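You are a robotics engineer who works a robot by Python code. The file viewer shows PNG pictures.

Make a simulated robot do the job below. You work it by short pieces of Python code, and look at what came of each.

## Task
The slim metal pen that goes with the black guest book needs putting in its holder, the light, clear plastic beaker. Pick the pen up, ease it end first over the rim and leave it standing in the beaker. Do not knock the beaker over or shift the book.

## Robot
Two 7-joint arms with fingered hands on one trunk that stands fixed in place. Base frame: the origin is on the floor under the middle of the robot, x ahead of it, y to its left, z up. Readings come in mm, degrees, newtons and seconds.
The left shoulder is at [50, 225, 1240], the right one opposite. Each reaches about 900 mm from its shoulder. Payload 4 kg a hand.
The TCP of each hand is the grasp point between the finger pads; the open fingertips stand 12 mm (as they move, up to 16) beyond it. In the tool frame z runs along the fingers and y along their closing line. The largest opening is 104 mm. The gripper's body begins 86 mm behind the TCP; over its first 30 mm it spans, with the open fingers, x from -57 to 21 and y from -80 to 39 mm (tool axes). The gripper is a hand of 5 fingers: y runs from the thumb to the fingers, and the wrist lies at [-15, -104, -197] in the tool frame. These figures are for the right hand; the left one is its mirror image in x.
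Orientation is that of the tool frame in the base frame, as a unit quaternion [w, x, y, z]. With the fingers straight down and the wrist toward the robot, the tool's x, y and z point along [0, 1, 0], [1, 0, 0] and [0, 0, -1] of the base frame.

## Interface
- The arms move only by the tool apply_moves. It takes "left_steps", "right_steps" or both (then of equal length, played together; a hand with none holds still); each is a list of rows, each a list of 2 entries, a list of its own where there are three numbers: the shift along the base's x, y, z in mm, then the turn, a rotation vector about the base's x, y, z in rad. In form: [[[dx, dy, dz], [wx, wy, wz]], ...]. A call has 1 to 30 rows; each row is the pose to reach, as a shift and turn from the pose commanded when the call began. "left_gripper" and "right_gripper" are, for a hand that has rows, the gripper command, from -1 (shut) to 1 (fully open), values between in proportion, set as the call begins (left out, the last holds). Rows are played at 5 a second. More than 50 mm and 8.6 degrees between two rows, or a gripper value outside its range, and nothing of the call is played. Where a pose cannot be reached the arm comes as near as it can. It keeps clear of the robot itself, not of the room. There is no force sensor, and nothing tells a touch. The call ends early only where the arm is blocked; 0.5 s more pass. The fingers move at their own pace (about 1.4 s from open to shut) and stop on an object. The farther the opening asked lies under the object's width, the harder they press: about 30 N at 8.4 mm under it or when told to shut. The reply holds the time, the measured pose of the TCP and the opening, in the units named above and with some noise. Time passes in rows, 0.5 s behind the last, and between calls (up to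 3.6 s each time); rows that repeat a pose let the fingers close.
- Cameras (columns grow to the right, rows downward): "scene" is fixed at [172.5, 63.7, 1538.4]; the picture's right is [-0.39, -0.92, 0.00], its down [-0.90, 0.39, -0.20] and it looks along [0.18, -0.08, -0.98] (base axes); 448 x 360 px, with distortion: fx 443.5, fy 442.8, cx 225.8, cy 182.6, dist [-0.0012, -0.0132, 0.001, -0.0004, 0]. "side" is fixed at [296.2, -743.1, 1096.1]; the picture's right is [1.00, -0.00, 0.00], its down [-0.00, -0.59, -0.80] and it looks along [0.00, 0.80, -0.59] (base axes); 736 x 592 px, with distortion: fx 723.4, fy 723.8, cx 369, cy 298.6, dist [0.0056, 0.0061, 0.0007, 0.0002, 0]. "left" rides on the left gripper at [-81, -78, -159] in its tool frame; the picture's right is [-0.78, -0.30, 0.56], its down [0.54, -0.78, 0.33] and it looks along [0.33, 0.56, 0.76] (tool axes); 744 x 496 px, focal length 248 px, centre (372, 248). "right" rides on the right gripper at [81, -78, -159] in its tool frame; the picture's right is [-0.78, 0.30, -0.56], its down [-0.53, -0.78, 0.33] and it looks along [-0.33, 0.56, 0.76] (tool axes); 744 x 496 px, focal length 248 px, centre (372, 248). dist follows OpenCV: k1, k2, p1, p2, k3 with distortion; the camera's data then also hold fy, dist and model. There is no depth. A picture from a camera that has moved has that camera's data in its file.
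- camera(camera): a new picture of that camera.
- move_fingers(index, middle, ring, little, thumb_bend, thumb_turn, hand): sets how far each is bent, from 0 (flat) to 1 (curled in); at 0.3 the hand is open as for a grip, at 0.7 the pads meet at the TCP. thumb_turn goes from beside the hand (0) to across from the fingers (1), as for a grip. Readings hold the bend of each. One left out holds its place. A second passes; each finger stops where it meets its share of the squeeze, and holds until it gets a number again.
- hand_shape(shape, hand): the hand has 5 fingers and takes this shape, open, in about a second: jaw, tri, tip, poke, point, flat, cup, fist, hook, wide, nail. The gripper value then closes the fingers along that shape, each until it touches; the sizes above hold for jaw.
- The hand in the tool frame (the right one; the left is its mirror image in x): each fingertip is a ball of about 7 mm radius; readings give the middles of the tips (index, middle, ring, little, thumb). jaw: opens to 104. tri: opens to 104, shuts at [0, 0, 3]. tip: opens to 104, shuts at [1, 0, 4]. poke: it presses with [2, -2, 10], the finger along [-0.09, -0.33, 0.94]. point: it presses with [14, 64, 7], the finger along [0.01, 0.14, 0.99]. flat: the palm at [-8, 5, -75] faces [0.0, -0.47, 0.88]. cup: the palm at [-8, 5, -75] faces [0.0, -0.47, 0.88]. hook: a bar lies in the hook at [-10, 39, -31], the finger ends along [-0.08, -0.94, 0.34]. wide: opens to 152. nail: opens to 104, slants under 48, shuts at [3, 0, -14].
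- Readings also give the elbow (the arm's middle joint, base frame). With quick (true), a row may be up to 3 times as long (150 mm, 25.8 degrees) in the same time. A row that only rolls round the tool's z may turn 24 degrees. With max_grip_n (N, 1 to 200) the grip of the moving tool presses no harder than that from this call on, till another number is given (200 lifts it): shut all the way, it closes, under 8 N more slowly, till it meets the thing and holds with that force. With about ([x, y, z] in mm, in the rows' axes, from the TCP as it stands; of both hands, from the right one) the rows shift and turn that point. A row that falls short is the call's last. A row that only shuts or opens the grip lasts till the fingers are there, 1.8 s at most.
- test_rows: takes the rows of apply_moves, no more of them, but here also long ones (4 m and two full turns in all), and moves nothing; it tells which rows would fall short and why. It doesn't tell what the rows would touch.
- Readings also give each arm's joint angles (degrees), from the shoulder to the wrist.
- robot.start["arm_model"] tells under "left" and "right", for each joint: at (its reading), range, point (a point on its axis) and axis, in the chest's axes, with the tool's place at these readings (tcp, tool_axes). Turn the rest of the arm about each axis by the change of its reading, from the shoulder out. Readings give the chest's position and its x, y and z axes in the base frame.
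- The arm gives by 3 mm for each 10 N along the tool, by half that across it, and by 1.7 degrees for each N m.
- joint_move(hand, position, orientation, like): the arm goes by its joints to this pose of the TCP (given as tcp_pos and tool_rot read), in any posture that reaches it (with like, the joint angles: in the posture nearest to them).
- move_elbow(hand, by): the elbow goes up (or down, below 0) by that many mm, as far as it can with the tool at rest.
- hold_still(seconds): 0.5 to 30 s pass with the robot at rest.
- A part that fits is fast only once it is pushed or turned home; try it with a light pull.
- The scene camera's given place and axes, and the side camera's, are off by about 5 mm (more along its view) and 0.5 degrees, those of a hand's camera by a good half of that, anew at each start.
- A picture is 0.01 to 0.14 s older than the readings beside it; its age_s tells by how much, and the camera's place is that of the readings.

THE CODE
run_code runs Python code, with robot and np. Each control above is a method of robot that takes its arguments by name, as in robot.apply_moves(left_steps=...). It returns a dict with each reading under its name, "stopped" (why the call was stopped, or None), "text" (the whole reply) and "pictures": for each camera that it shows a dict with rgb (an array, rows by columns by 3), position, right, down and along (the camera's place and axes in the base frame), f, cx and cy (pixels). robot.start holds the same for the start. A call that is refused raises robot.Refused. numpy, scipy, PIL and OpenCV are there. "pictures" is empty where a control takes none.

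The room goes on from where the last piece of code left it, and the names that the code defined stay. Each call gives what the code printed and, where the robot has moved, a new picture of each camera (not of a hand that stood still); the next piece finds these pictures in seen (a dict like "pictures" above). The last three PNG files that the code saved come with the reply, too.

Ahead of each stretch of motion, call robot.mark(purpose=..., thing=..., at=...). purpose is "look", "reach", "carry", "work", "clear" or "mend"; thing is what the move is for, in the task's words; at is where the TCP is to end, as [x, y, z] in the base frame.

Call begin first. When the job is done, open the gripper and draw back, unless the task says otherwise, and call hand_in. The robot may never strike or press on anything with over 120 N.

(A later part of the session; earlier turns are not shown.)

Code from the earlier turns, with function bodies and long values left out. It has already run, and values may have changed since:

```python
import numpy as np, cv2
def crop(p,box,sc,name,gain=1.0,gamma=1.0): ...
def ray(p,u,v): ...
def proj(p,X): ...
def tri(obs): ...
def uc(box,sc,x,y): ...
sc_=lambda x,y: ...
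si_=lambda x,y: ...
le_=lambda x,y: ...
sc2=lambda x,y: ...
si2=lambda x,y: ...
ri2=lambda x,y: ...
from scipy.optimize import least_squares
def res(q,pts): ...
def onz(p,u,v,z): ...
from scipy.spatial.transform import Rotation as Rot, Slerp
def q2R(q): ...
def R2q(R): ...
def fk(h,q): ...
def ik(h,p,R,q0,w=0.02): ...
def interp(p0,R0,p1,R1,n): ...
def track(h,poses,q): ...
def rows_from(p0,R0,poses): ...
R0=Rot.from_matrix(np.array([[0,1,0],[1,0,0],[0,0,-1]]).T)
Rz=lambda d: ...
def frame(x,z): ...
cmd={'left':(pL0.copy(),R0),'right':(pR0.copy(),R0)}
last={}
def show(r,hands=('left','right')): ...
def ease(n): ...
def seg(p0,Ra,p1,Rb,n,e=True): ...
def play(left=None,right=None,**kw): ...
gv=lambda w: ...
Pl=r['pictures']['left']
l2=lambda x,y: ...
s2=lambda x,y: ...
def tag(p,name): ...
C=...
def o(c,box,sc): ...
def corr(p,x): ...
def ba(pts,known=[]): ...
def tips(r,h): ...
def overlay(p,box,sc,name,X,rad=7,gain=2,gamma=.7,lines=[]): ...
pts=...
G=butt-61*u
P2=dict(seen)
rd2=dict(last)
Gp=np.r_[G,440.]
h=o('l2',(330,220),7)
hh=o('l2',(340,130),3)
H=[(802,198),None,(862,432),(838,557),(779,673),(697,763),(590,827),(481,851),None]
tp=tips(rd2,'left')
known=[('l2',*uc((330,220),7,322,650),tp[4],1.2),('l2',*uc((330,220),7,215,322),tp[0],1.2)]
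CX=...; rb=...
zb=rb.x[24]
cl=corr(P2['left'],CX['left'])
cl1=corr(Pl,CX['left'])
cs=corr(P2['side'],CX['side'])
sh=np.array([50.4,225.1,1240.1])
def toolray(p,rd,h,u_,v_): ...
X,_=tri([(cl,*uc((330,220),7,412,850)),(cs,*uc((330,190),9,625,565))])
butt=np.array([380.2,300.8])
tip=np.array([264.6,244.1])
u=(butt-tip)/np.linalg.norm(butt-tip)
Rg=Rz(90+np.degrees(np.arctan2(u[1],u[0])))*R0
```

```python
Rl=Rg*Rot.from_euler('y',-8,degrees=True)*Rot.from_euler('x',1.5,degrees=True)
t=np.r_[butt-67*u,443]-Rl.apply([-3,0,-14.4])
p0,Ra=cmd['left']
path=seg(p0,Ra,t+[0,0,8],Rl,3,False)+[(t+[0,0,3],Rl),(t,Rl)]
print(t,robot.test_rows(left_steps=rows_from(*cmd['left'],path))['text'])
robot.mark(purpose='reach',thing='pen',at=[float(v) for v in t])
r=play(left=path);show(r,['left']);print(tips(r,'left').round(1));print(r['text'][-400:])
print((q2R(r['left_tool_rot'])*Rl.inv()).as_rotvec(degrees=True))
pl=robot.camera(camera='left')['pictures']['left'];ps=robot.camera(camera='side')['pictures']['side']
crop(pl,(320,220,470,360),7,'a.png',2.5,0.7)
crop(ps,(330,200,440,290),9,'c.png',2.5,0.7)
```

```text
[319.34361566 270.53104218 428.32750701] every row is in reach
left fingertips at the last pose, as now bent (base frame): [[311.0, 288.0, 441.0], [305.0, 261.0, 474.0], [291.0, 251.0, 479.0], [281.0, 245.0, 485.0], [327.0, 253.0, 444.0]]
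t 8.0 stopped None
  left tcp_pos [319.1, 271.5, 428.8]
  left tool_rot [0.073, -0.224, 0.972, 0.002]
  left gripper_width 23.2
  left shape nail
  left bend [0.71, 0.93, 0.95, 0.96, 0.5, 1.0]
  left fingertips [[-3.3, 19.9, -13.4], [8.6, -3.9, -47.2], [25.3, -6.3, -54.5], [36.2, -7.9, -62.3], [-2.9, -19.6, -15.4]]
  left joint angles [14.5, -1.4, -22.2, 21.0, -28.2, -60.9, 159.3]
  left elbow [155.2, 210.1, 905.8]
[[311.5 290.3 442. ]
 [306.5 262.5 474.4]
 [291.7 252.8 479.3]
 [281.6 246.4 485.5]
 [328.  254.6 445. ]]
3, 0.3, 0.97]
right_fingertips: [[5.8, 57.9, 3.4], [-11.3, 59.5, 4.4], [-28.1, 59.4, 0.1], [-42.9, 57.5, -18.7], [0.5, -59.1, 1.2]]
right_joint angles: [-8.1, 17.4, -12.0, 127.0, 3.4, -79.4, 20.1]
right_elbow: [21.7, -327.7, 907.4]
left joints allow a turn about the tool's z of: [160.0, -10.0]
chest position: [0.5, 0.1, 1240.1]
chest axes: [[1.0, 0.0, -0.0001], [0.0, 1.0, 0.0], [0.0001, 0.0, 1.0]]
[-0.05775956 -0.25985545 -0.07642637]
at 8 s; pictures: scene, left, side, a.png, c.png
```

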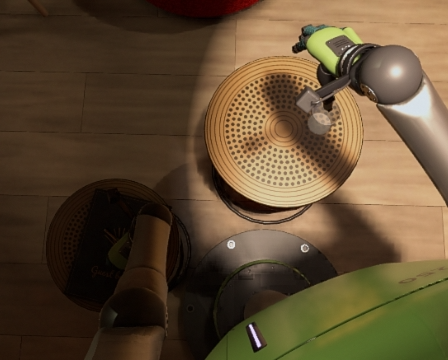

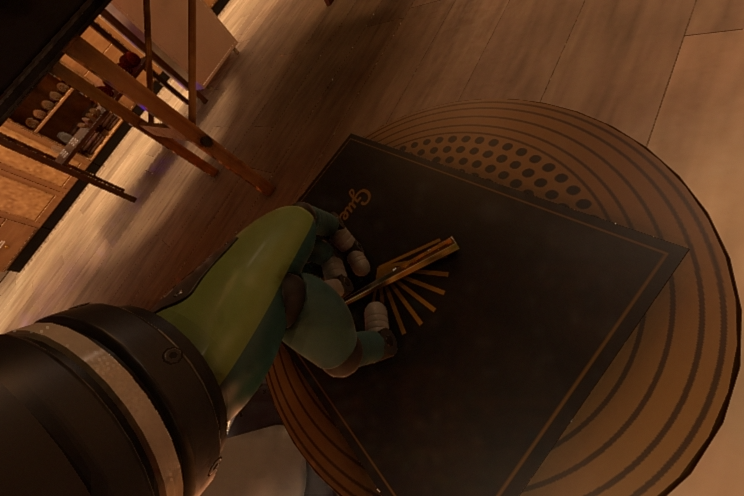

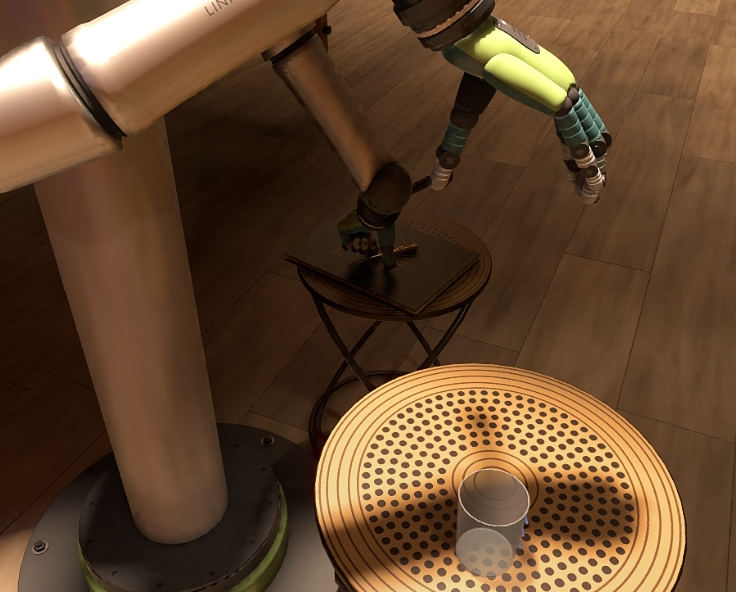

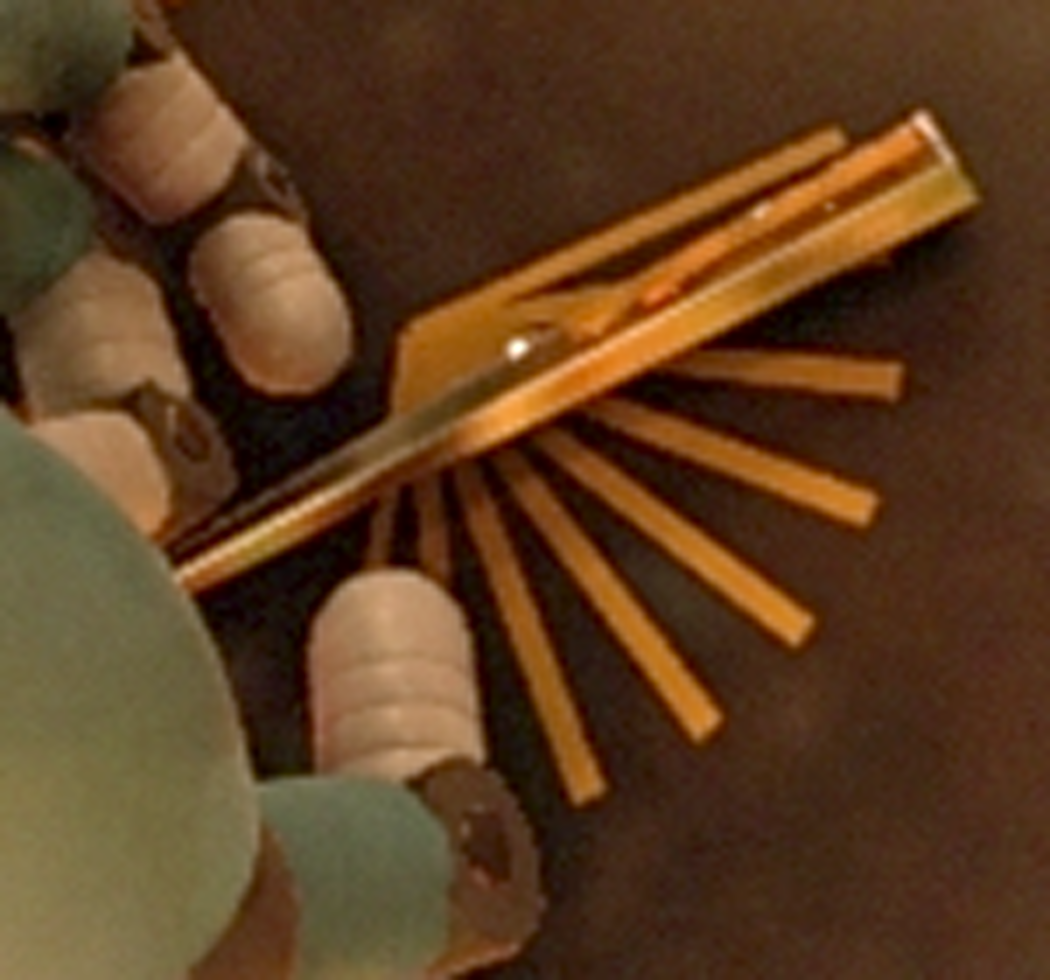

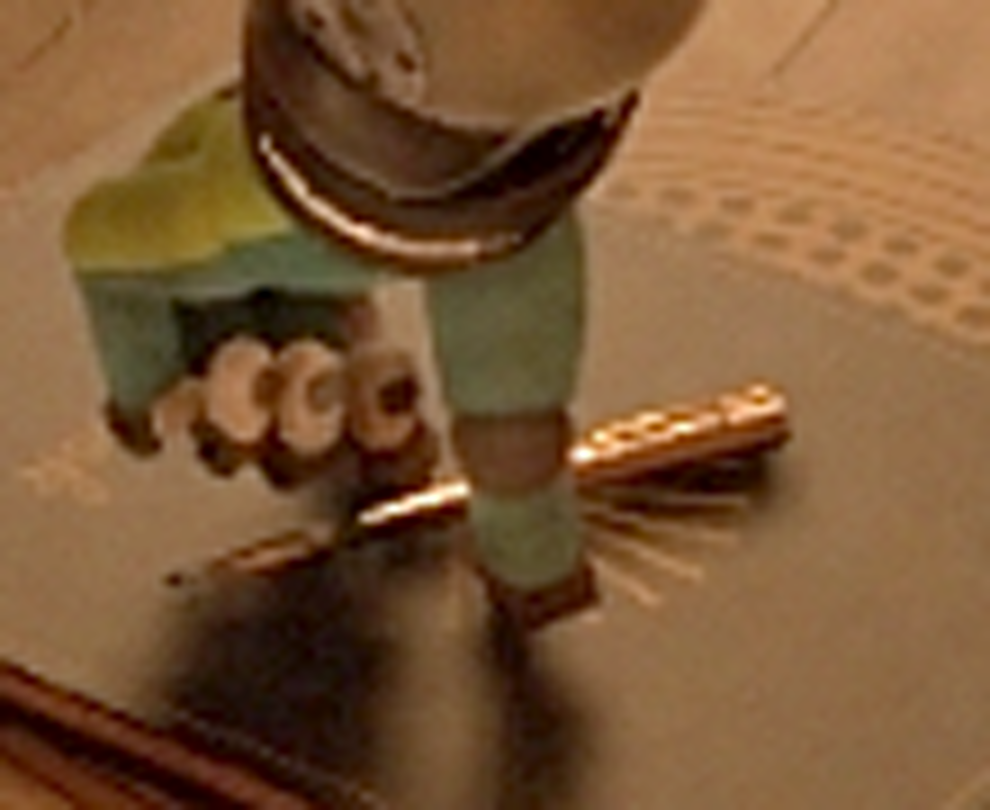

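```python
C['l3']=tag(pl,'left');rd3=dict(last)
h=o('l3',(320,220),7)
H=[(841,134),None,(903,381),(874,511),(806,636),(711,732),(591,800),None,None]
for i in range(9):
    if H[i]: pts[i][0].append(h(*H[i]))
rb,CX,sd=ba(pts,known)
print({k:v.round(2) for k,v in CX.items()},'book z',rb.x[24],sd[24],'rms',np.sqrt(np.mean(rb.fun**2)),np.abs(rb.fun).max())
t2=t+[0.3,-0.6,-2]
r=play(left=[(t2,Rl)]);show(r,['left']);print(t2,tips(r,'left').round(1))
print((q2R(r['left_tool_rot'])*Rl.inv()).as_rotvec(degrees=True))
```

```text
{'scene': array([-0.96,  1.55,  0.54, -0.07, -0.04, -0.16]), 'side': array([ 2.41, -1.18,  0.08,  0.07,  0.05, -0.49]), 'left': array([ 1.79,  0.1 , -0.99, -0.26, -0.18, -0.12]), 'right': array([-0.  ,  1.33, -0.3 , -0.11, -0.04, -0.01])} book z 434.73742634634556 1.0095886531850744 rms 0.4577298800926277 1.3596395716600682
t 8.7 stopped None
  left tcp_pos [318.2, 268.6, 426.9]
  left tool_rot [0.073, -0.224, 0.972, 0.003]
  left gripper_width 23.5
  left shape nail
  left bend [0.71, 0.93, 0.95, 0.96, 0.5, 1.0]
  left fingertips [[-2.0, 19.2, -13.9], [8.6, -3.9, -47.2], [25.3, -6.3, -54.5], [36.2, -7.9, -62.3], [-2.9, -19.6, -15.4]]
  left joint angles [15.4, -1.9, -22.3, 18.9, -28.5, -60.1, 160.0]
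  left elbow [163.1, 206.1, 911.0]
[319.64361566 269.93104218 426.32750701] [[309.7 286.2 440.4]
 [305.6 259.5 472.5]
 [290.8 249.8 477.4]
 [280.7 243.3 483.6]
 [327.2 251.6 443.1]]
[ 0.05359218 -0.23412435 -0.06830319]
at 9 s; pictures: scene, side
```

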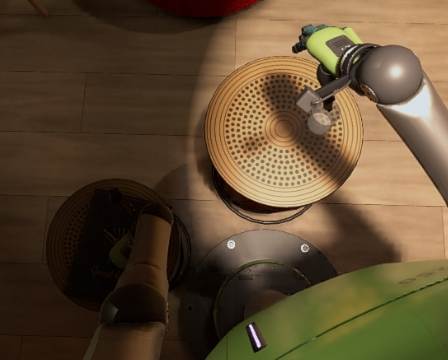

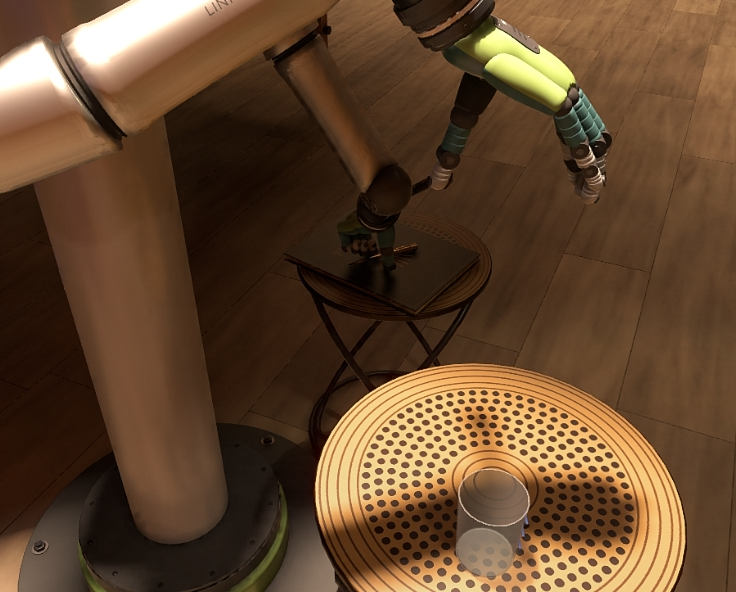

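```python
r=play(left=[(t2,Rl)],left_gripper=-1,max_grip_n=5);show(r,['left']);print(tips(r,'left').round(1))
pl=robot.camera(camera='left')['pictures']['left'];ps=robot.camera(camera='side')['pictures']['side']
crop(pl,(320,220,470,360),7,'a.png',2.5,0.7)
crop(ps,(330,200,440,290),9,'c.png',2.5,0.7)
```

```text
t 10.0 stopped None
  left tcp_pos [317.8, 269.2, 426.9]
  left tool_rot [0.071, -0.225, 0.972, 0.003]
  left gripper_width 6.4
  left shape nail
  left bend [0.75, 0.94, 0.96, 0.97, 0.5, 1.0]
  left fingertips [[-3.6, 9.0, -13.6], [8.9, -4.0, -50.1], [24.7, -6.6, -57.4], [37.3, -7.8, -64.0], [-2.8, -13.4, -15.7]]
  left joint angles [15.4, -1.9, -22.3, 18.8, -28.5, -60.0, 160.1]
  left elbow [163.1, 206.1, 911.0]
[[315.2 278.3 440.6]
 [304.8 259.8 475.4]
 [290.9 250.3 480.5]
 [279.3 243.5 485.3]
 [324.  257.8 443.2]]
at 10 s; pictures: scene, left, side, a.png, c.png
```

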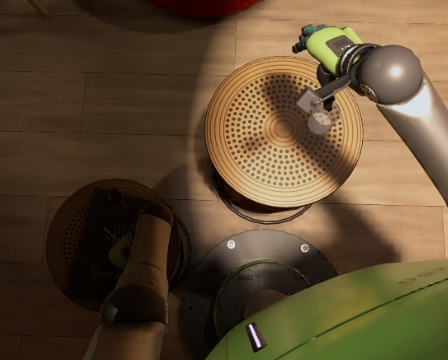

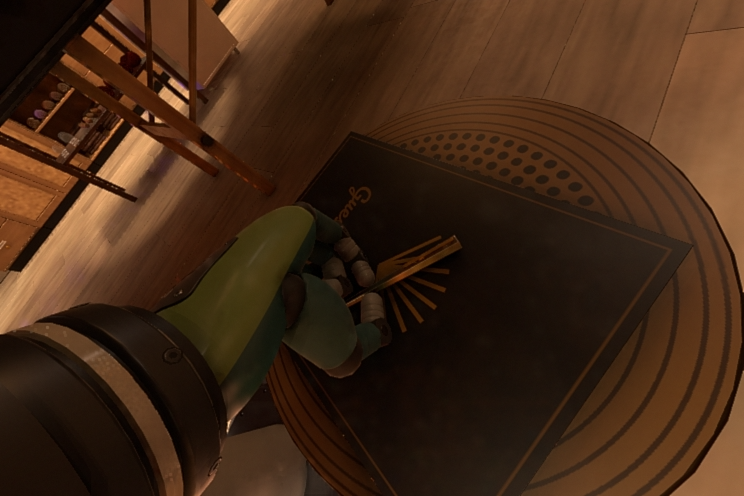

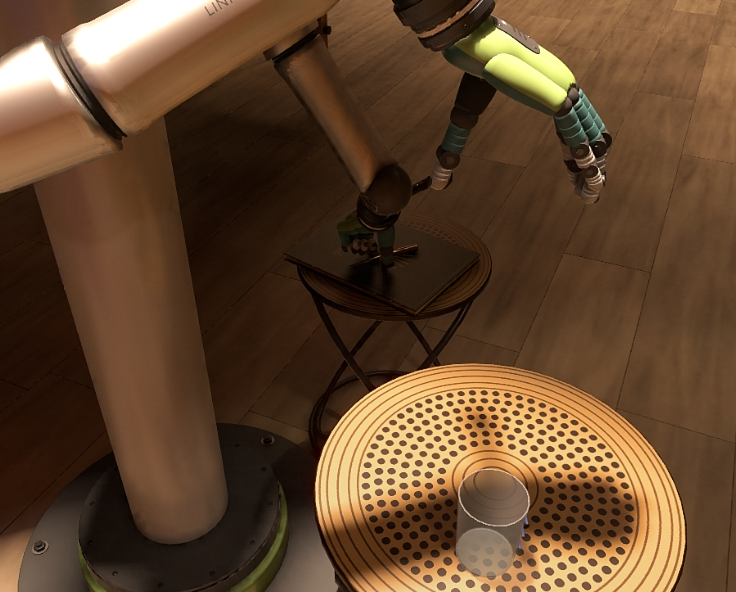

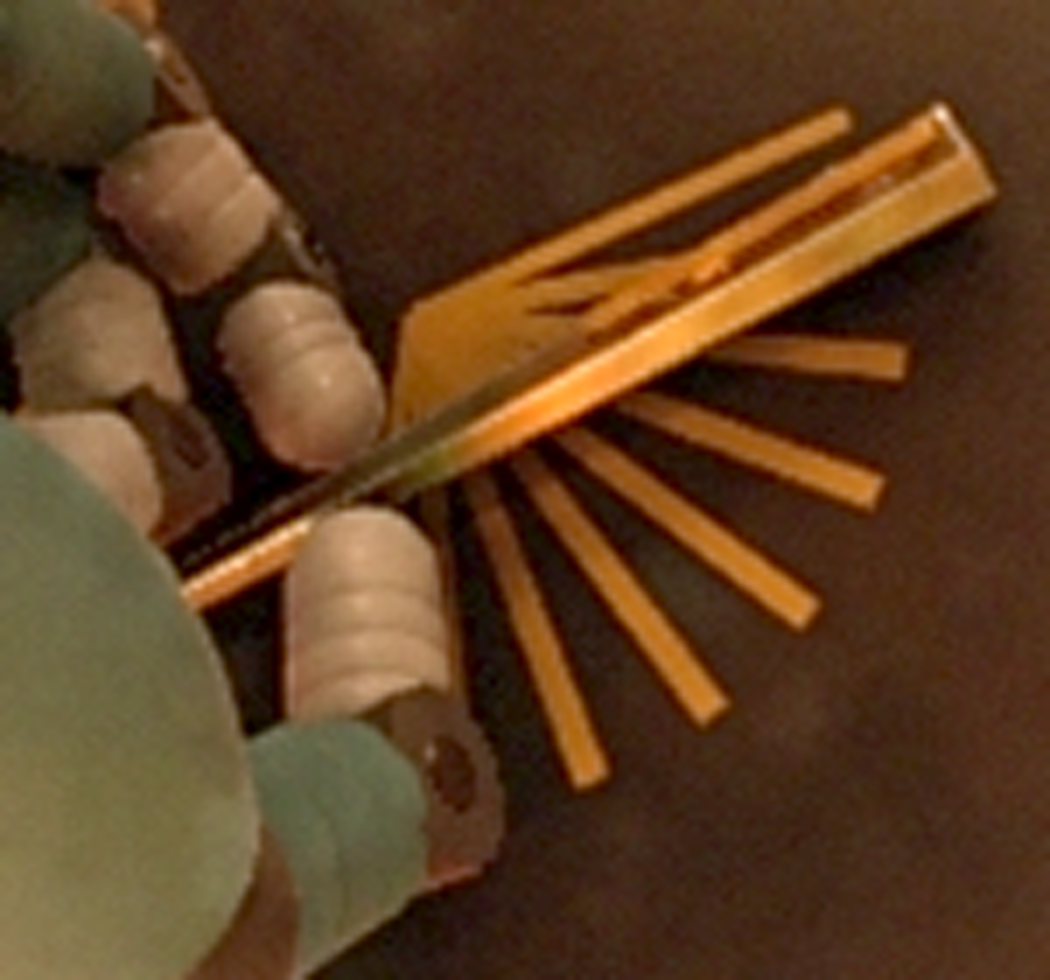

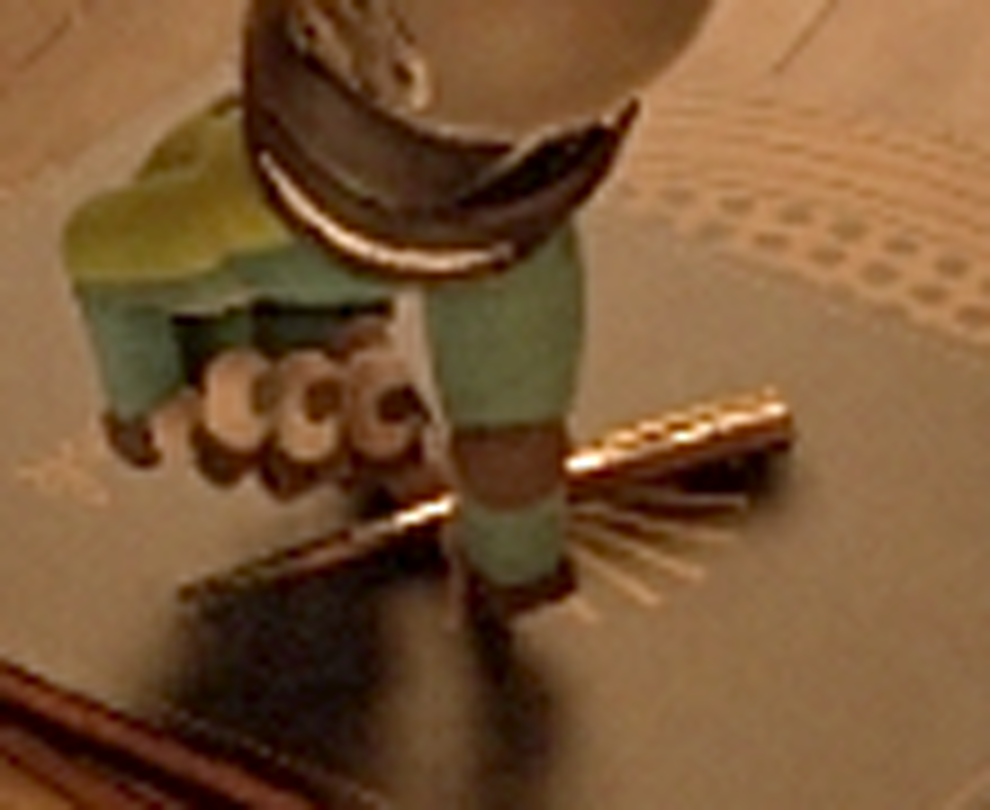

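```python
robot.mark(purpose='carry',thing='pen',at=[float(t2[0]),float(t2[1]),float(t2[2]+40)])
r=play(left=[(t2+[0,0,8*i],Rl) for i in range(1,6)]);show(r,['left']);print(tips(r,'left').round(1))
pl=robot.camera(camera='left')['pictures']['left'];ps=robot.camera(camera='side')['pictures']['side'];rd4=dict(last)
crop(pl,(320,220,470,360),7,'a.png',2.5,0.7)
crop(ps,(330,190,440,280),9,'c.png',2.5,0.7)
```

```text
t 11.4 stopped None
  left tcp_pos [318.3, 268.5, 467.2]
  left tool_rot [0.071, -0.225, 0.972, 0.003]
  left gripper_width 5.9
  left shape nail
  left bend [0.75, 1.0, 1.0, 1.0, 0.5, 1.0]
  left fingertips [[-3.6, 9.0, -13.6], [9.2, -3.2, -57.1], [25.1, -6.3, -64.4], [36.8, -6.0, -69.4], [-2.8, -13.4, -15.7]]
  left joint angles [5.2, 3.8, -24.9, 45.9, -22.8, -74.2, 153.3]
  left elbow [101.4, 242.2, 890.8]
[[315.7 277.6 480.9]
 [303.7 259.4 522.5]
 [290.  249.4 527.6]
 [278.7 244.4 530.9]
 [324.5 257.1 483.5]]
at 11 s; pictures: scene, left, side, a.png, c.png
```

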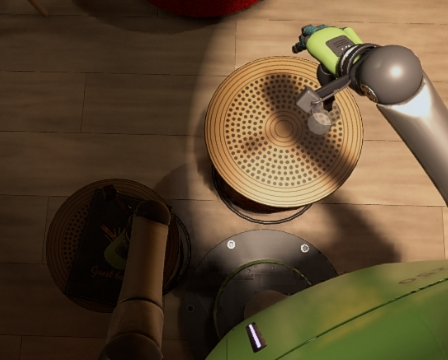

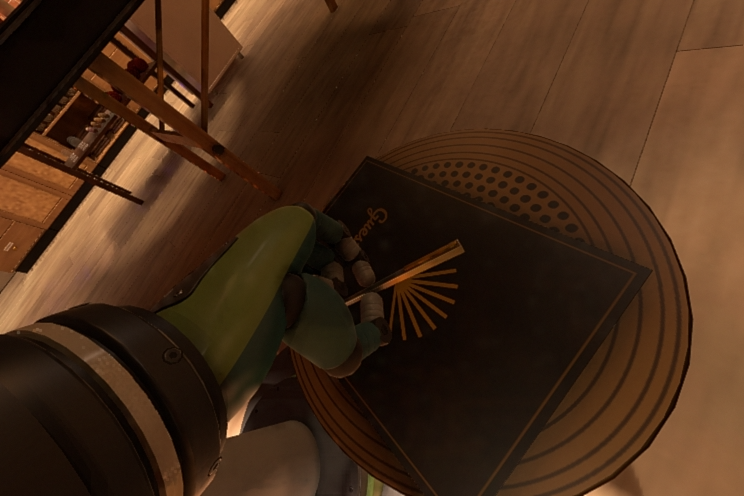

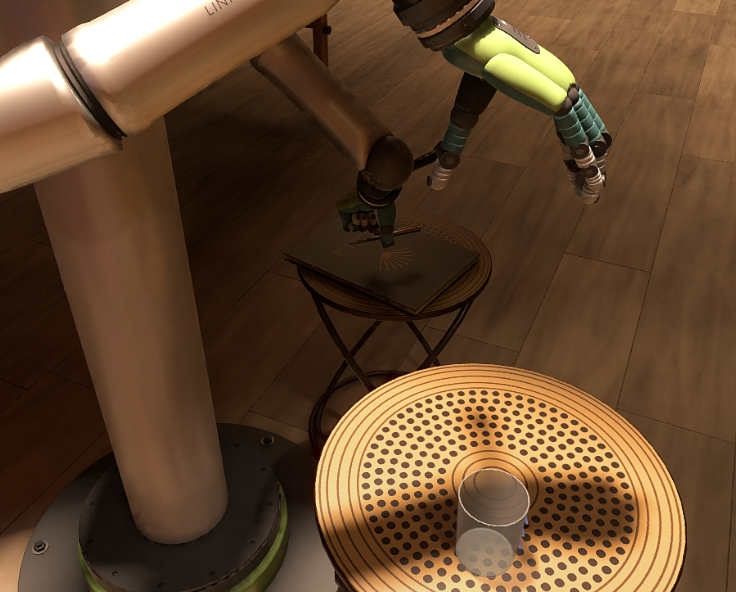

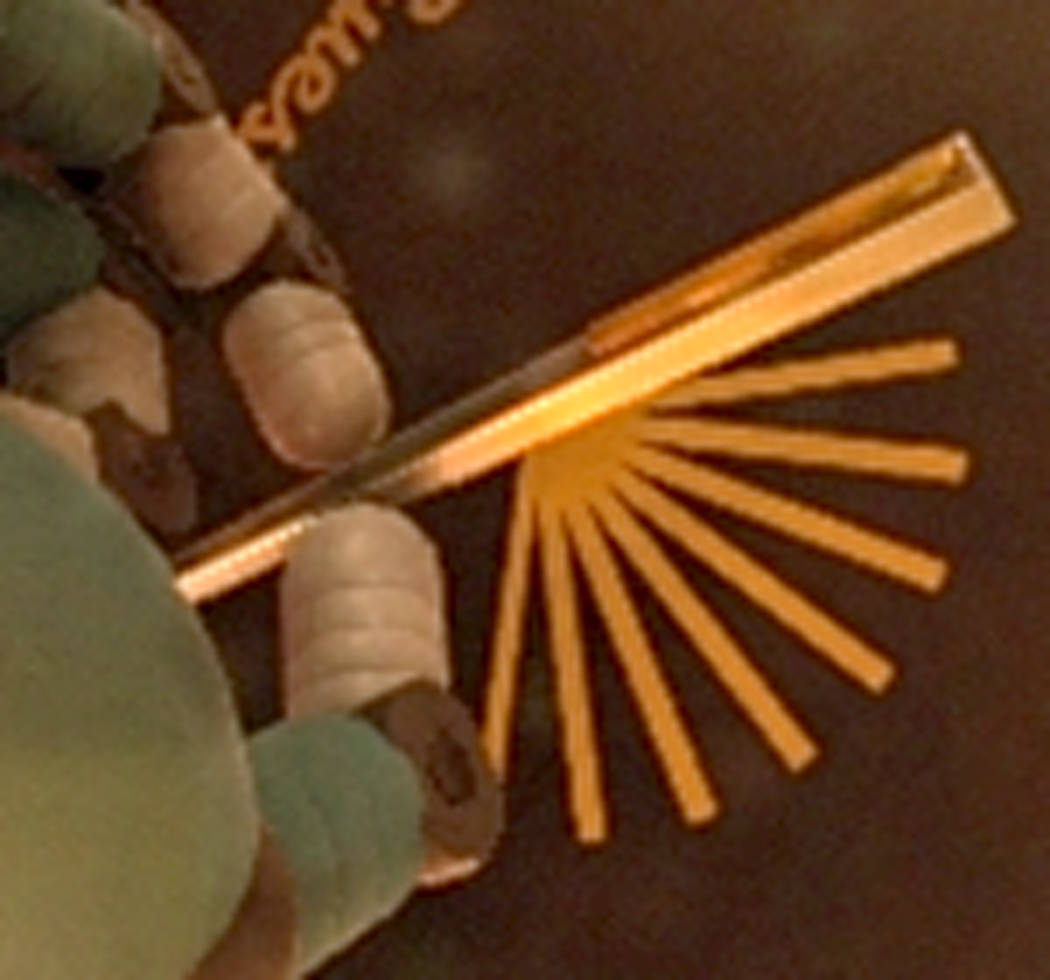

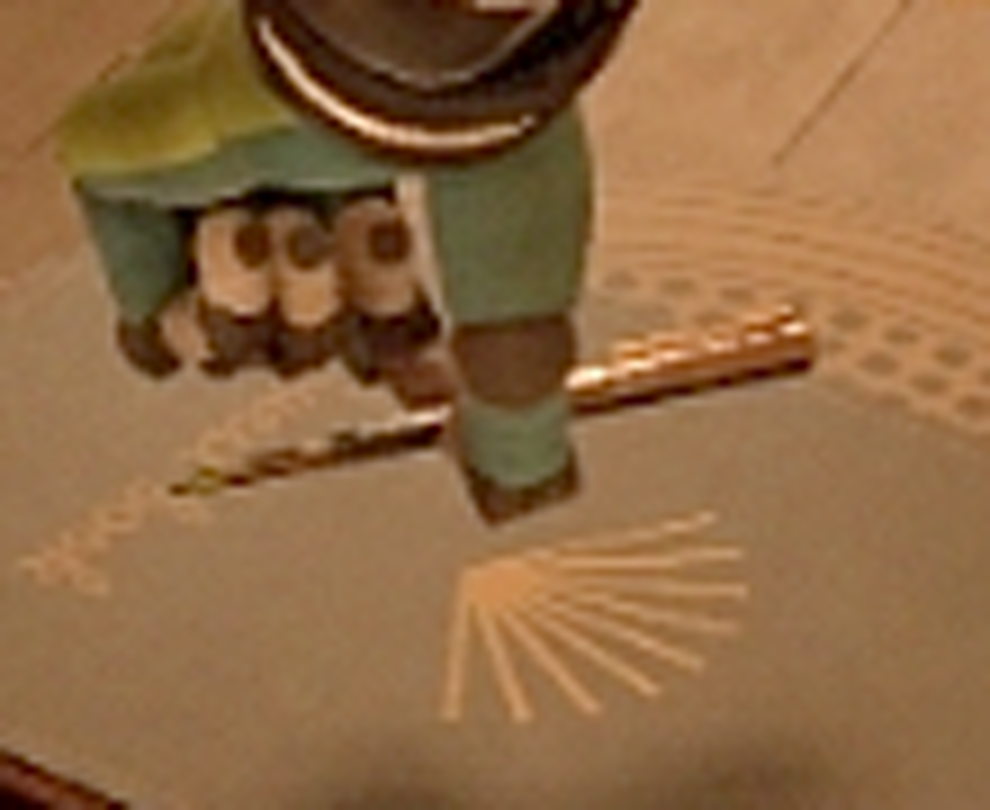

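```python
cl=corr(pl,CX['left']);cs=corr(ps,CX['side'])
B,e1=tri([(cl,*uc((320,220),7,992,180)),(cs,*uc((330,190),9,812,342))])
tp=tips(rd4,'left');Gm=(tp[0]+tp[4])/2
RLm=q2R(rd4['left_tool_rot']);pLm=np.array(rd4['left_tcp_pos'])
Bt=RLm.inv().apply(B-pLm);Gt=RLm.inv().apply(Gm-pLm)
dt=(Bt-Gt)/np.linalg.norm(Bt-Gt)
print(B,e1,Bt,Gt,dt,np.linalg.norm(Bt-Gt))
T=B-128.5*RLm.apply(dt)
overlay(cs,(330,190,440,280),9,'c.png',[B,T,Gm],rad=2,lines=[[B,T]])
overlay(cl,(320,220,470,360),7,'a.png',[B,T,Gm],rad=2,lines=[[B,T]])
def Rfrom(dt,dw,zt,zw):
    def fr(a,b):
        a=np.array(a,float)/np.linalg.norm(a);b=np.array(b,float);b=b-a*(a@b);b/=np.linalg.norm(b);return np.array([a,b,np.cross(a,b)]).T
    return Rot.from_matrix(fr(dw,zw)@fr(dt,zt).T)
for Hp,yaw in [((400,-130,690),0),((400,-130,680),10),((400,-120,670),15),((410,-140,690),15)]:
    Hp=np.array(Hp,float)
    RH=Rfrom(dt,[0,0,1],[0,0,1],Rz(yaw).apply([0,-1,0]));pH=Hp-RH.apply(Gt)
    q,e=track('left',seg(*cmd['left'],pH,RH,15),np.array(last['left_joint angles']))
    RRh=Rz(yaw)*R0;pRh=Hp+[0,0,56]
    qr,er=track('right',seg(*cmd['right'],pRh,RRh,5),np.array(last['right_joint angles']))
    print(Hp,yaw,q.round(),round(e,1),qr.round(),round(er,1),np.degrees((RH*cmd['left'][1].inv()).magnitude()))
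    lp=seg(*cmd['left'],pH,RH,20);rp=seg(*cmd['right'],pRh+[0,0,50],RRh,20)
    print(robot.test_rows(left_steps=rows_from(*cmd['left'],lp+[lp[-1]]),right_steps=rows_from(*cmd['right'],rp+[(pRh,RRh)]))['text'])
```

```text
[385.5 297.9 479.1] [0.3, 0.3] [-74.22085323  -3.2949836   -1.48930491] [ -3.2   -2.2  -14.65] [-0.9831475  -0.01515795  0.18218458] 72.23824802452127
[ 400. -130.  690.] 0 [ 10. -15.  -4.  25. -54.  64. 116.] 0.0 [-12.  10. -21. 116. -11. -68.  26.] 0.0 135.50138723955257
left hand would fall short: row 20 (row 20: the arm would meet the robot's body; short by 5.0 mm and 1.0 degrees; another posture of the arm reaches the last pose)
left fingertips at the last pose, as now bent (base frame): [[410.0, -131.0, 691.0], [398.0, -91.0, 670.0], [395.0, -87.0, 653.0], [394.0, -84.0, 641.0], [388.0, -129.0, 690.0]]
right fingertips at the last pose, as now bent (base frame): [[458.0, -124.0, 742.0], [459.0, -141.0, 741.0], [459.0, -158.0, 745.0], [457.0, -173.0, 764.0], [341.0, -130.0, 743.0]]
[ 400. -130.  680.] 10 [ 10. -19.  12.  19. -57.  67. 106.] 0.0 [-11.  14. -22. 115.  -2. -63.  18.] 0.0 129.36337206057706
left hand would fall short: row 11, 12, 13, 14, 15, 16, 17, 18, 19, 20, 21 (row 11: joint 7 at its end (1 is at the shoulder); short by 9.0 mm and 2.0 degrees; no clear posture reaches the last pose from here; it does with the tool turned by [15.0, 3.0, 0.0] degrees about the base axes)
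left fingertips at the last pose, as now bent (base frame): [[410.0, -129.0, 681.0], [391.0, -92.0, 660.0], [387.0, -88.0, 643.0], [386.0, -86.0, 631.0], [388.0, -131.0, 680.0]]
right fingertips at the last pose, as now bent (base frame): [[456.0, -114.0, 732.0], [460.0, -131.0, 731.0], [463.0, -148.0, 735.0], [464.0, -163.0, 754.0], [342.0, -141.0, 733.0]]
[ 400. -120.  670.] 15 [ 15. -18.  11.   7. -48.  71.  97.] 1.5 [-10.  16. -24. 113.   1. -61.  14.] 0.0 126.39025975650621
left hand would fall short: row 11, 12, 13, 14, 15, 16, 17, 18, 19, 20, 21 (row 11: the arm would meet the robot's body; short by 21.0 mm and 6.0 degrees; no clear posture reaches the last pose from here; it does with the tool turned by [21.0, 2.0, -21.0] degrees about the base axes)
left fingertips at the last pose, as now bent (base frame): [[410.0, -118.0, 671.0], [388.0, -83.0, 650.0], [383.0, -80.0, 633.0], [383.0, -77.0, 620.0], [388.0, -122.0, 670.0]]
right fingertips at the last pose, as now bent (base frame): [[455.0, -100.0, 722.0], [460.0, -116.0, 721.0], [464.0, -132.0, 725.0], [466.0, -147.0, 744.0], [343.0, -136.0, 723.0]]
[ 410. -140.  690.] 15 [  8. -21.   5.  23. -46.  62. 102.] 0.0 [ -9.  18. -21. 115.   5. -64.  13.] 0.0 126.39025975650621
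left hand would fall short: row 11, 12, 13, 14, 15, 16, 17, 18, 19, 20, 21 (row 11: the arm would meet the robot's body; short by 14.0 mm and 4.0 degrees; no clear posture reaches the last pose from here; it does with the tool turned by [14.0, 4.0, 0.0] degrees about the base axes)
left fingertips at the last pose, as now bent (base frame): [[420.0, -138.0, 691.0], [398.0, -103.0, 670.0], [393.0, -100.0, 653.0], [393.0, -97.0, 640.0], [398.0, -142.0, 690.0]]
right fingertips at the last pose, as now bent (base frame): [[465.0, -120.0, 742.0], [470.0, -136.0, 741.0], [474.0, -152.0, 745.0], [476.0, -167.0, 764.0], [353.0, -156.0, 743.0]]
at 11 s; pictures: scene, side, c.png, a.png
```

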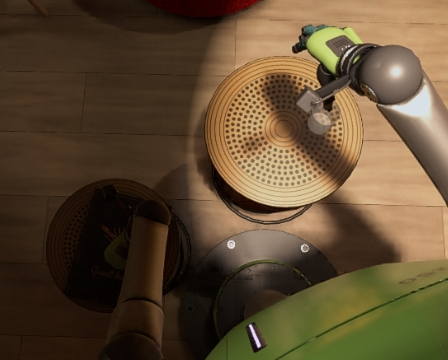

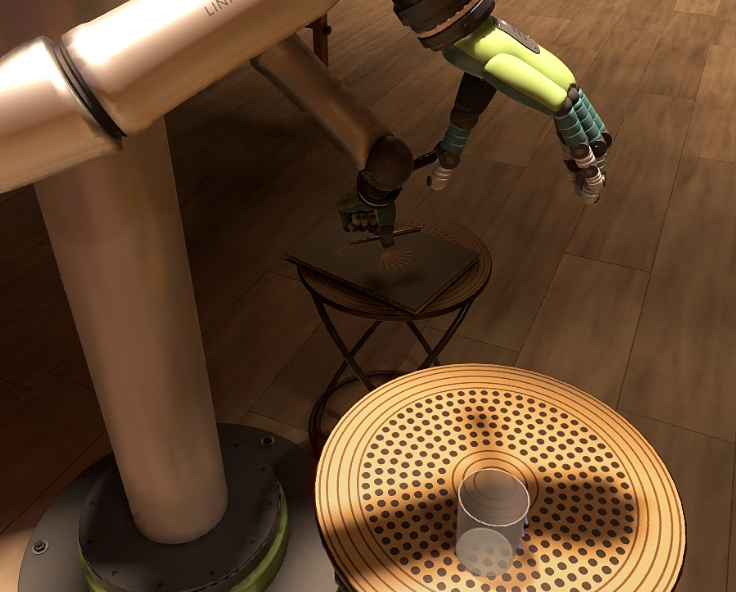

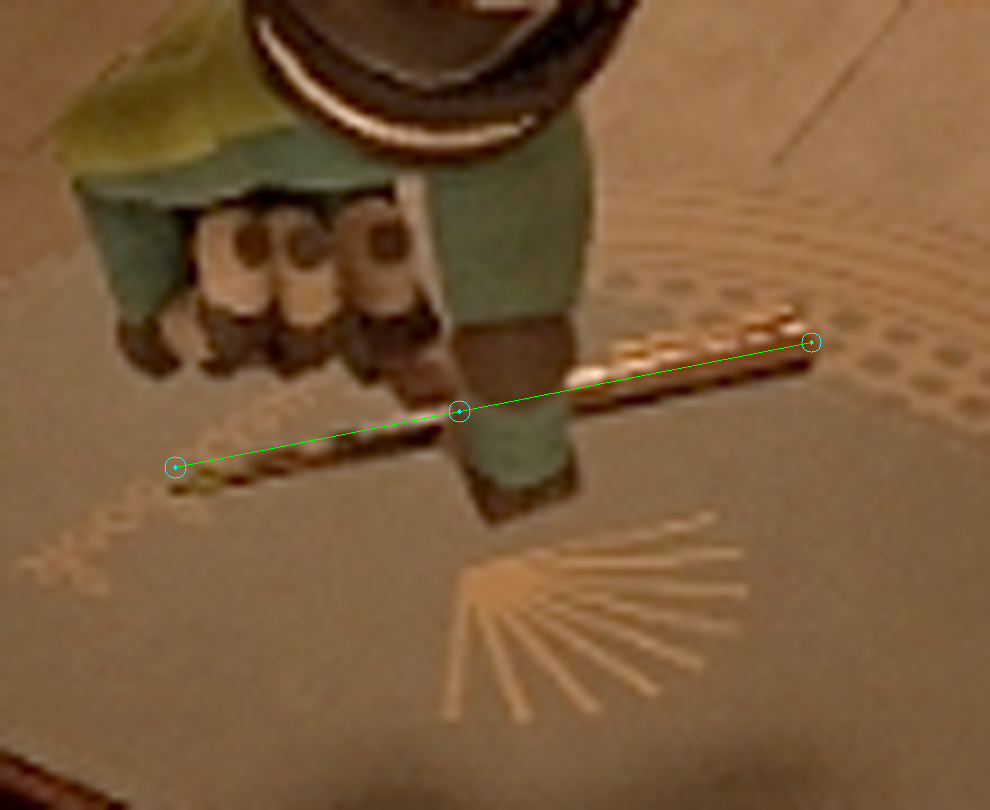

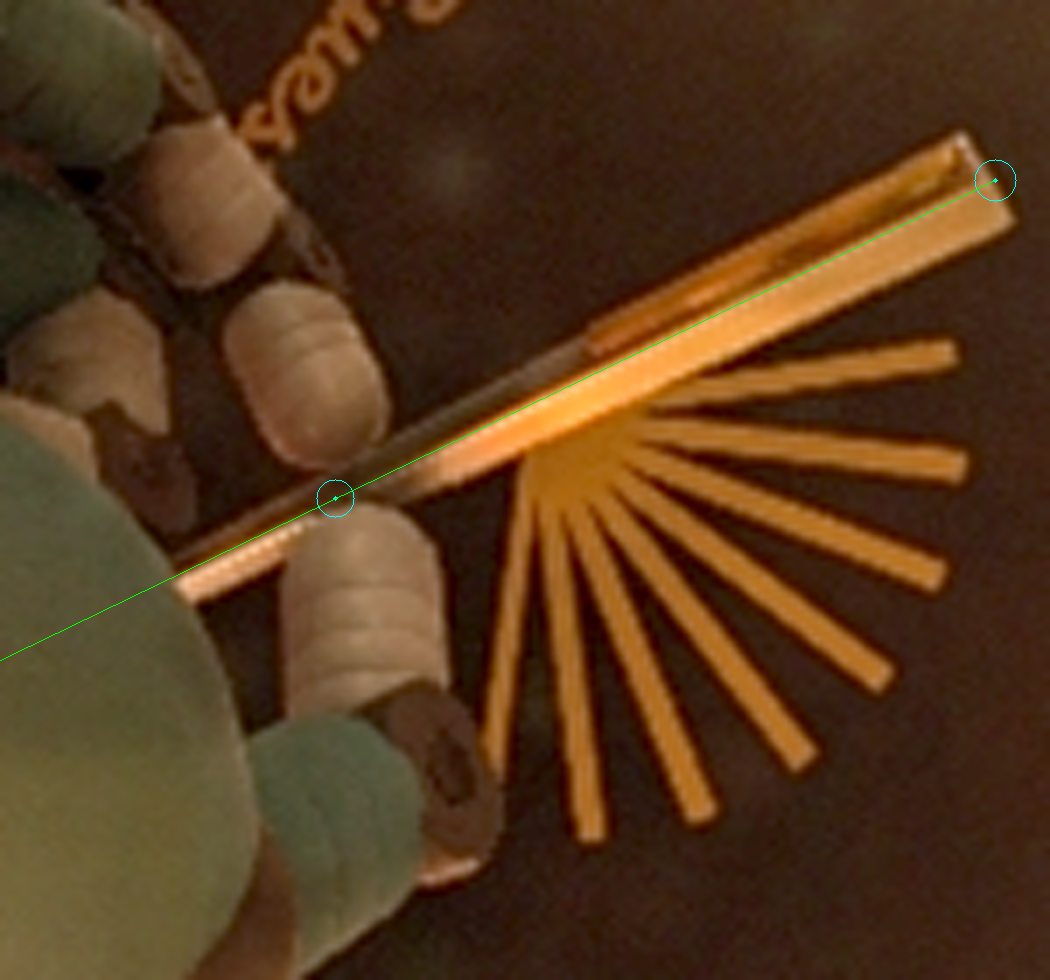

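```python
L=128.5
def linres(cam,A_,B_,uv):
    a_,b_=proj(cam,[A_,B_]);n=np.array([-(b_-a_)[1],(b_-a_)[0]]);n/=np.linalg.norm(n);return (np.array(uv)-a_)@n
def fitpen(B0,T0,bobs,tobs,lobs):
    def f(x):
        B_,T_=x[:3],x[3:];r=[(np.linalg.norm(B_-T_)-L)/1.5]
        for c_,u_,v_ in bobs: r+=list((proj(c_,B_)[0]-[u_,v_]))
        for c_,u_,v_ in tobs: r+=list((proj(c_,T_)[0]-[u_,v_]))
        for c_,u_,v_ in lobs: r.append(linres(c_,B_,T_,(u_,v_)))
        return r
    r=least_squares(f,np.r_[B0,T0]);return r.x[:3],r.x[3:],np.round(r.fun,1)
B,T,e=fitpen(B,T,[(cl,*uc((320,220),7,994,186)),(cs,*uc((330,190),9,812,348))],[(cs,*uc((330,190),9,166,490))],[(cl,*uc((320,220),7,182,580)),(cl,*uc((320,220),7,510,418))])
Bt=RLm.inv().apply(B-pLm);Tt=RLm.inv().apply(T-pLm);dt=(Bt-Tt)/np.linalg.norm(Bt-Tt);Gt=Bt-dt*((Bt-Gt)@dt)
print(B,T,e,Bt,Tt,dt,Gt)
def bez(P_,n):
    ts=ease(n);P_=np.array(P_,float)
    return [((1-t)**3*P_[0]+3*(1-t)**2*t*P_[1]+3*(1-t)*t*t*P_[2]+t**3*P_[3]) for t in ts]
def curve(p0,Ra,c1,c2,p1,Rb,n):
    s=Slerp([0,1],Rot.concatenate([Ra,Rb]));return [(p,s(min(t,1))) for p,t in zip(bez([p0,c1,c2,p1],n),ease(n))]
for Hp,yaw,tilt in [((400,-110,730),0,0),((410,-110,720),-10,0),((410,-110,710),0,10),((420,-100,730),0,5)]:
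    Hp=np.array(Hp,float);W=Rz(yaw)*Rot.from_euler('x',tilt,degrees=True)
    RH=W*Rfrom(dt,[0,0,1],[0,0,1],[0,-1,0]);pH=Hp-RH.apply(Gt)
    p0,Ra=cmd['left']
    lp=curve(p0,Ra,p0+[20,-20,130],pH+[0,140,-10],pH,RH,22)
    q,e=track('left',lp,np.array(last['left_joint angles']))
    RRh=W*R0;pRh=Hp+W.apply([0,0,60])
    rp=seg(*cmd['right'],pRh+W.apply([0,0,45]),RRh,22)
    print(Hp,yaw,tilt,q.round(),round(e,1))
    print(robot.test_rows(left_steps=rows_from(*cmd['left'],lp+[lp[-1]]),right_steps=rows_from(*cmd['right'],rp+[(pRh,RRh)]))['text'].split('left fingertips')[0])
```

```text
[385.26855602 297.83930051 477.96746144] [267.86953666 245.03569724 478.78680769] [ 0.2  0.  -0.  -0.3 -0.1  0.2  0.  -0.2  0.2] [-73.83087861  -3.21868722  -0.40210989] [ 53.45294218   0.67794276 -19.2453271 ] [-0.98876554 -0.03026978  0.14637779] [ -2.68545233  -1.04066177 -10.93454609]
[ 400. -110.  730.] 0 0 [ -1.  -5. -22.  54. -45.  48. 127.] 0.0
every row is in reach

[ 410. -110.  720.] -10 0 [ 11.   1. -39.  43. -30.  52. 126.] 0.0
every row is in reach

[ 410. -110.  710.] 0 10 [ -0.  -2. -27.  58. -46.  38. 127.] 0.0
every row is in reach

[ 420. -100.  730.] 0 5 [  1.  -1. -27.  58. -42.  41. 128.] 0.0
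every row is in reach
at 11 s; pictures: scene, side
```

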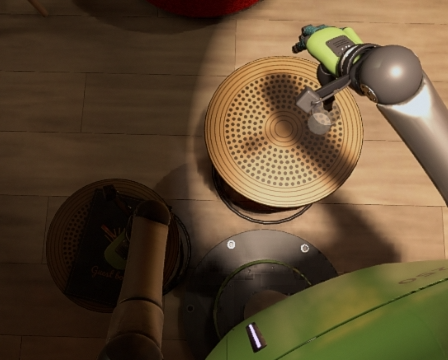

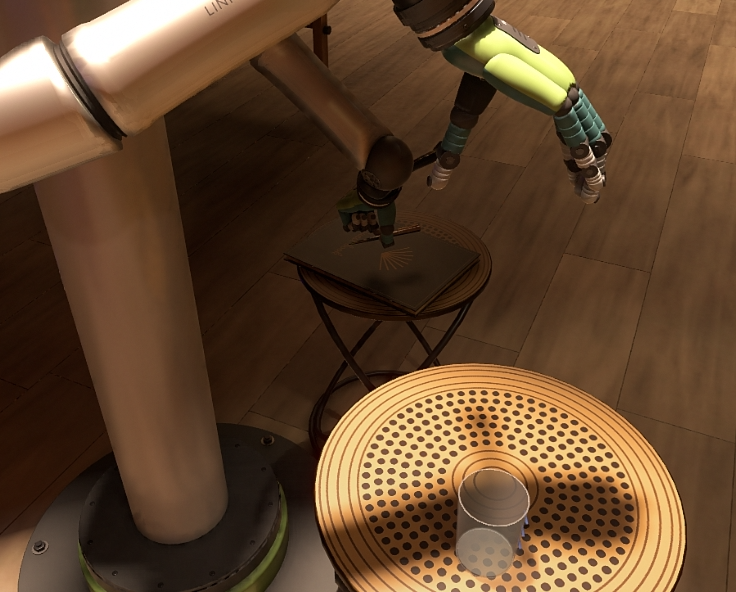

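```python
Hp=np.array([410,-112,715.]);W=Rot.from_euler('x',4,degrees=True)
RH=W*Rfrom(dt,[0,0,1],[0,0,1],[0,-1,0]);pH=Hp-RH.apply(Gt)
p0,Ra=cmd['left']
lp=curve(p0,Ra,p0+[20,-20,130],pH+[0,140,-10],pH,RH,23)
RRh=W*R0;pRv=Hp+W.apply([0,0,108])
rp=[cmd['right']]*11+seg(*cmd['right'],pRv,RRh,12)
tx=robot.test_rows(left_steps=rows_from(*cmd['left'],lp),right_steps=rows_from(*cmd['right'],rp))['text'];print(tx)
assert tx.startswith('every row')
robot.mark(purpose='carry',thing='pen',at=[float(v) for v in pH])
r=robot.hand_shape(shape='tri',hand='right');show(r,['right'])
r=play(left=lp,right=rp,right_gripper=gv(36));show(r)
rd5=dict(last)
```

```text
every row is in reach
left fingertips at the last pose, as now bent (base frame): [[419.0, -109.0, 716.0], [406.0, -67.0, 700.0], [403.0, -61.0, 683.0], [403.0, -57.0, 671.0], [397.0, -107.0, 715.0]]
right fingertips at the last pose, as now bent (base frame): [[468.0, -114.0, 819.0], [469.0, -131.0, 817.0], [469.0, -148.0, 820.0], [467.0, -164.0, 838.0], [351.0, -120.0, 820.0]]
t 12.3 stopped None
  right tcp_pos [415.3, -201.1, 826.2]
  right tool_rot [0.0, 0.707, 0.707, -0.001]
  right gripper_width 102.0
  right shape tri
  right bend [0.31, 0.3, 0.93, 0.93, 0.3, 0.97]
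  right fingertips [[9.3, 58.1, 3.5], [-8.2, 58.5, 3.7], [-24.9, -7.0, -52.6], [-37.7, -8.4, -57.1], [0.5, -59.1, 1.2]]
  right joint angles [-8.1, 17.4, -12.0, 127.0, 3.4, -79.4, 20.1]
  right elbow [23.0, -325.4, 904.8]
t 17.4 stopped None
  left tcp_pos [408.4, -122.8, 711.6]
  left tool_rot [-0.51, -0.474, -0.489, 0.526]
  left gripper_width 5.5
  left shape nail
  left bend [0.75, 1.0, 1.0, 1.0, 0.5, 1.0]
  left fingertips [[-3.8, 8.4, -13.3], [9.2, -3.2, -57.1], [25.1, -6.3, -64.4], [36.8, -6.0, -69.4], [-2.4, -13.7, -14.5]]
  left joint angles [1.1, -3.2, -26.4, 52.8, -40.3, 43.8, 124.1]
  left elbow [74.2, 197.1, 888.5]
  right tcp_pos [409.8, -119.5, 822.4]
  right tool_rot [-0.025, 0.707, 0.706, 0.026]
  right gripper_width 37.2
  right shape tri
  right bend [0.56, 0.56, 0.95, 0.96, 0.55, 1.0]
  right fingertips [[9.2, 25.4, 3.4], [-8.6, 24.8, 4.2], [-25.0, -6.7, -54.9], [-36.7, -8.2, -60.9], [0.7, -26.2, 3.4]]
  right joint angles [-6.1, 11.9, -22.5, 125.7, -4.3, -80.2, 27.5]
  right elbow [30.2, -292.1, 893.7]
at 17 s; pictures: scene, right, left, side
```

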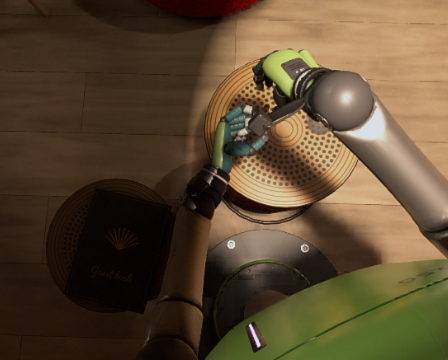

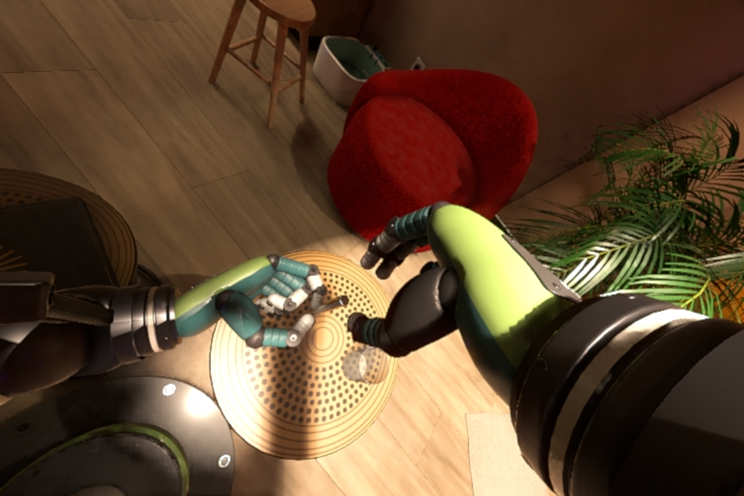

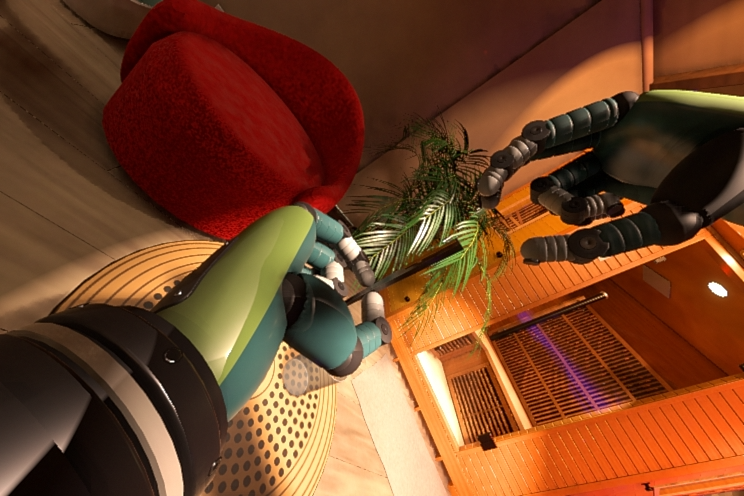

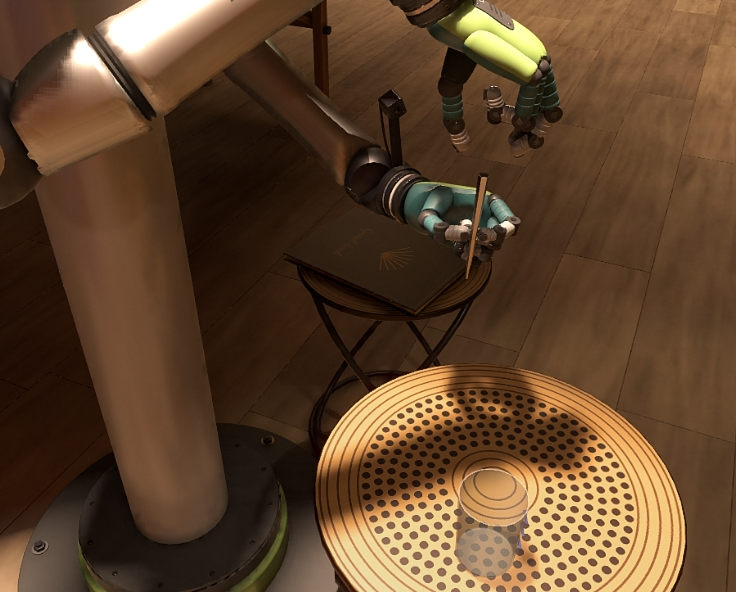

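```python
P5=dict(seen)
cl=corr(P5['left'],CX['left']);cs=corr(P5['side'],CX['side']);cr=corr(P5['right'],CX['right'])
RLm=q2R(rd5['left_tool_rot']);pLm=np.array(rd5['left_tcp_pos'])
B=pLm+RLm.apply(Bt);T=pLm+RLm.apply(Tt);print(B,T)
allt=list(tips(rd5,'right')[[0,1,4]])+list(tips(rd5,'left')[[0,4]])
overlay(cs,(420,100,560,290),6,'a.png',allt,lines=[[B,T]],gain=1.3,gamma=.8)
overlay(cr,(270,220,420,360),7,'b.png',allt,lines=[[B,T]],gain=1.1,gamma=.8)
overlay(cl,(330,150,570,330),5,'c.png',allt,lines=[[B,T]],gain=1.3,gamma=.7)
```

```text
[ 407.47180312 -117.00937539  785.26903958] [ 407.41786379 -107.5044284   656.89040169]
at 17 s; pictures: a.png, b.png, c.png
```

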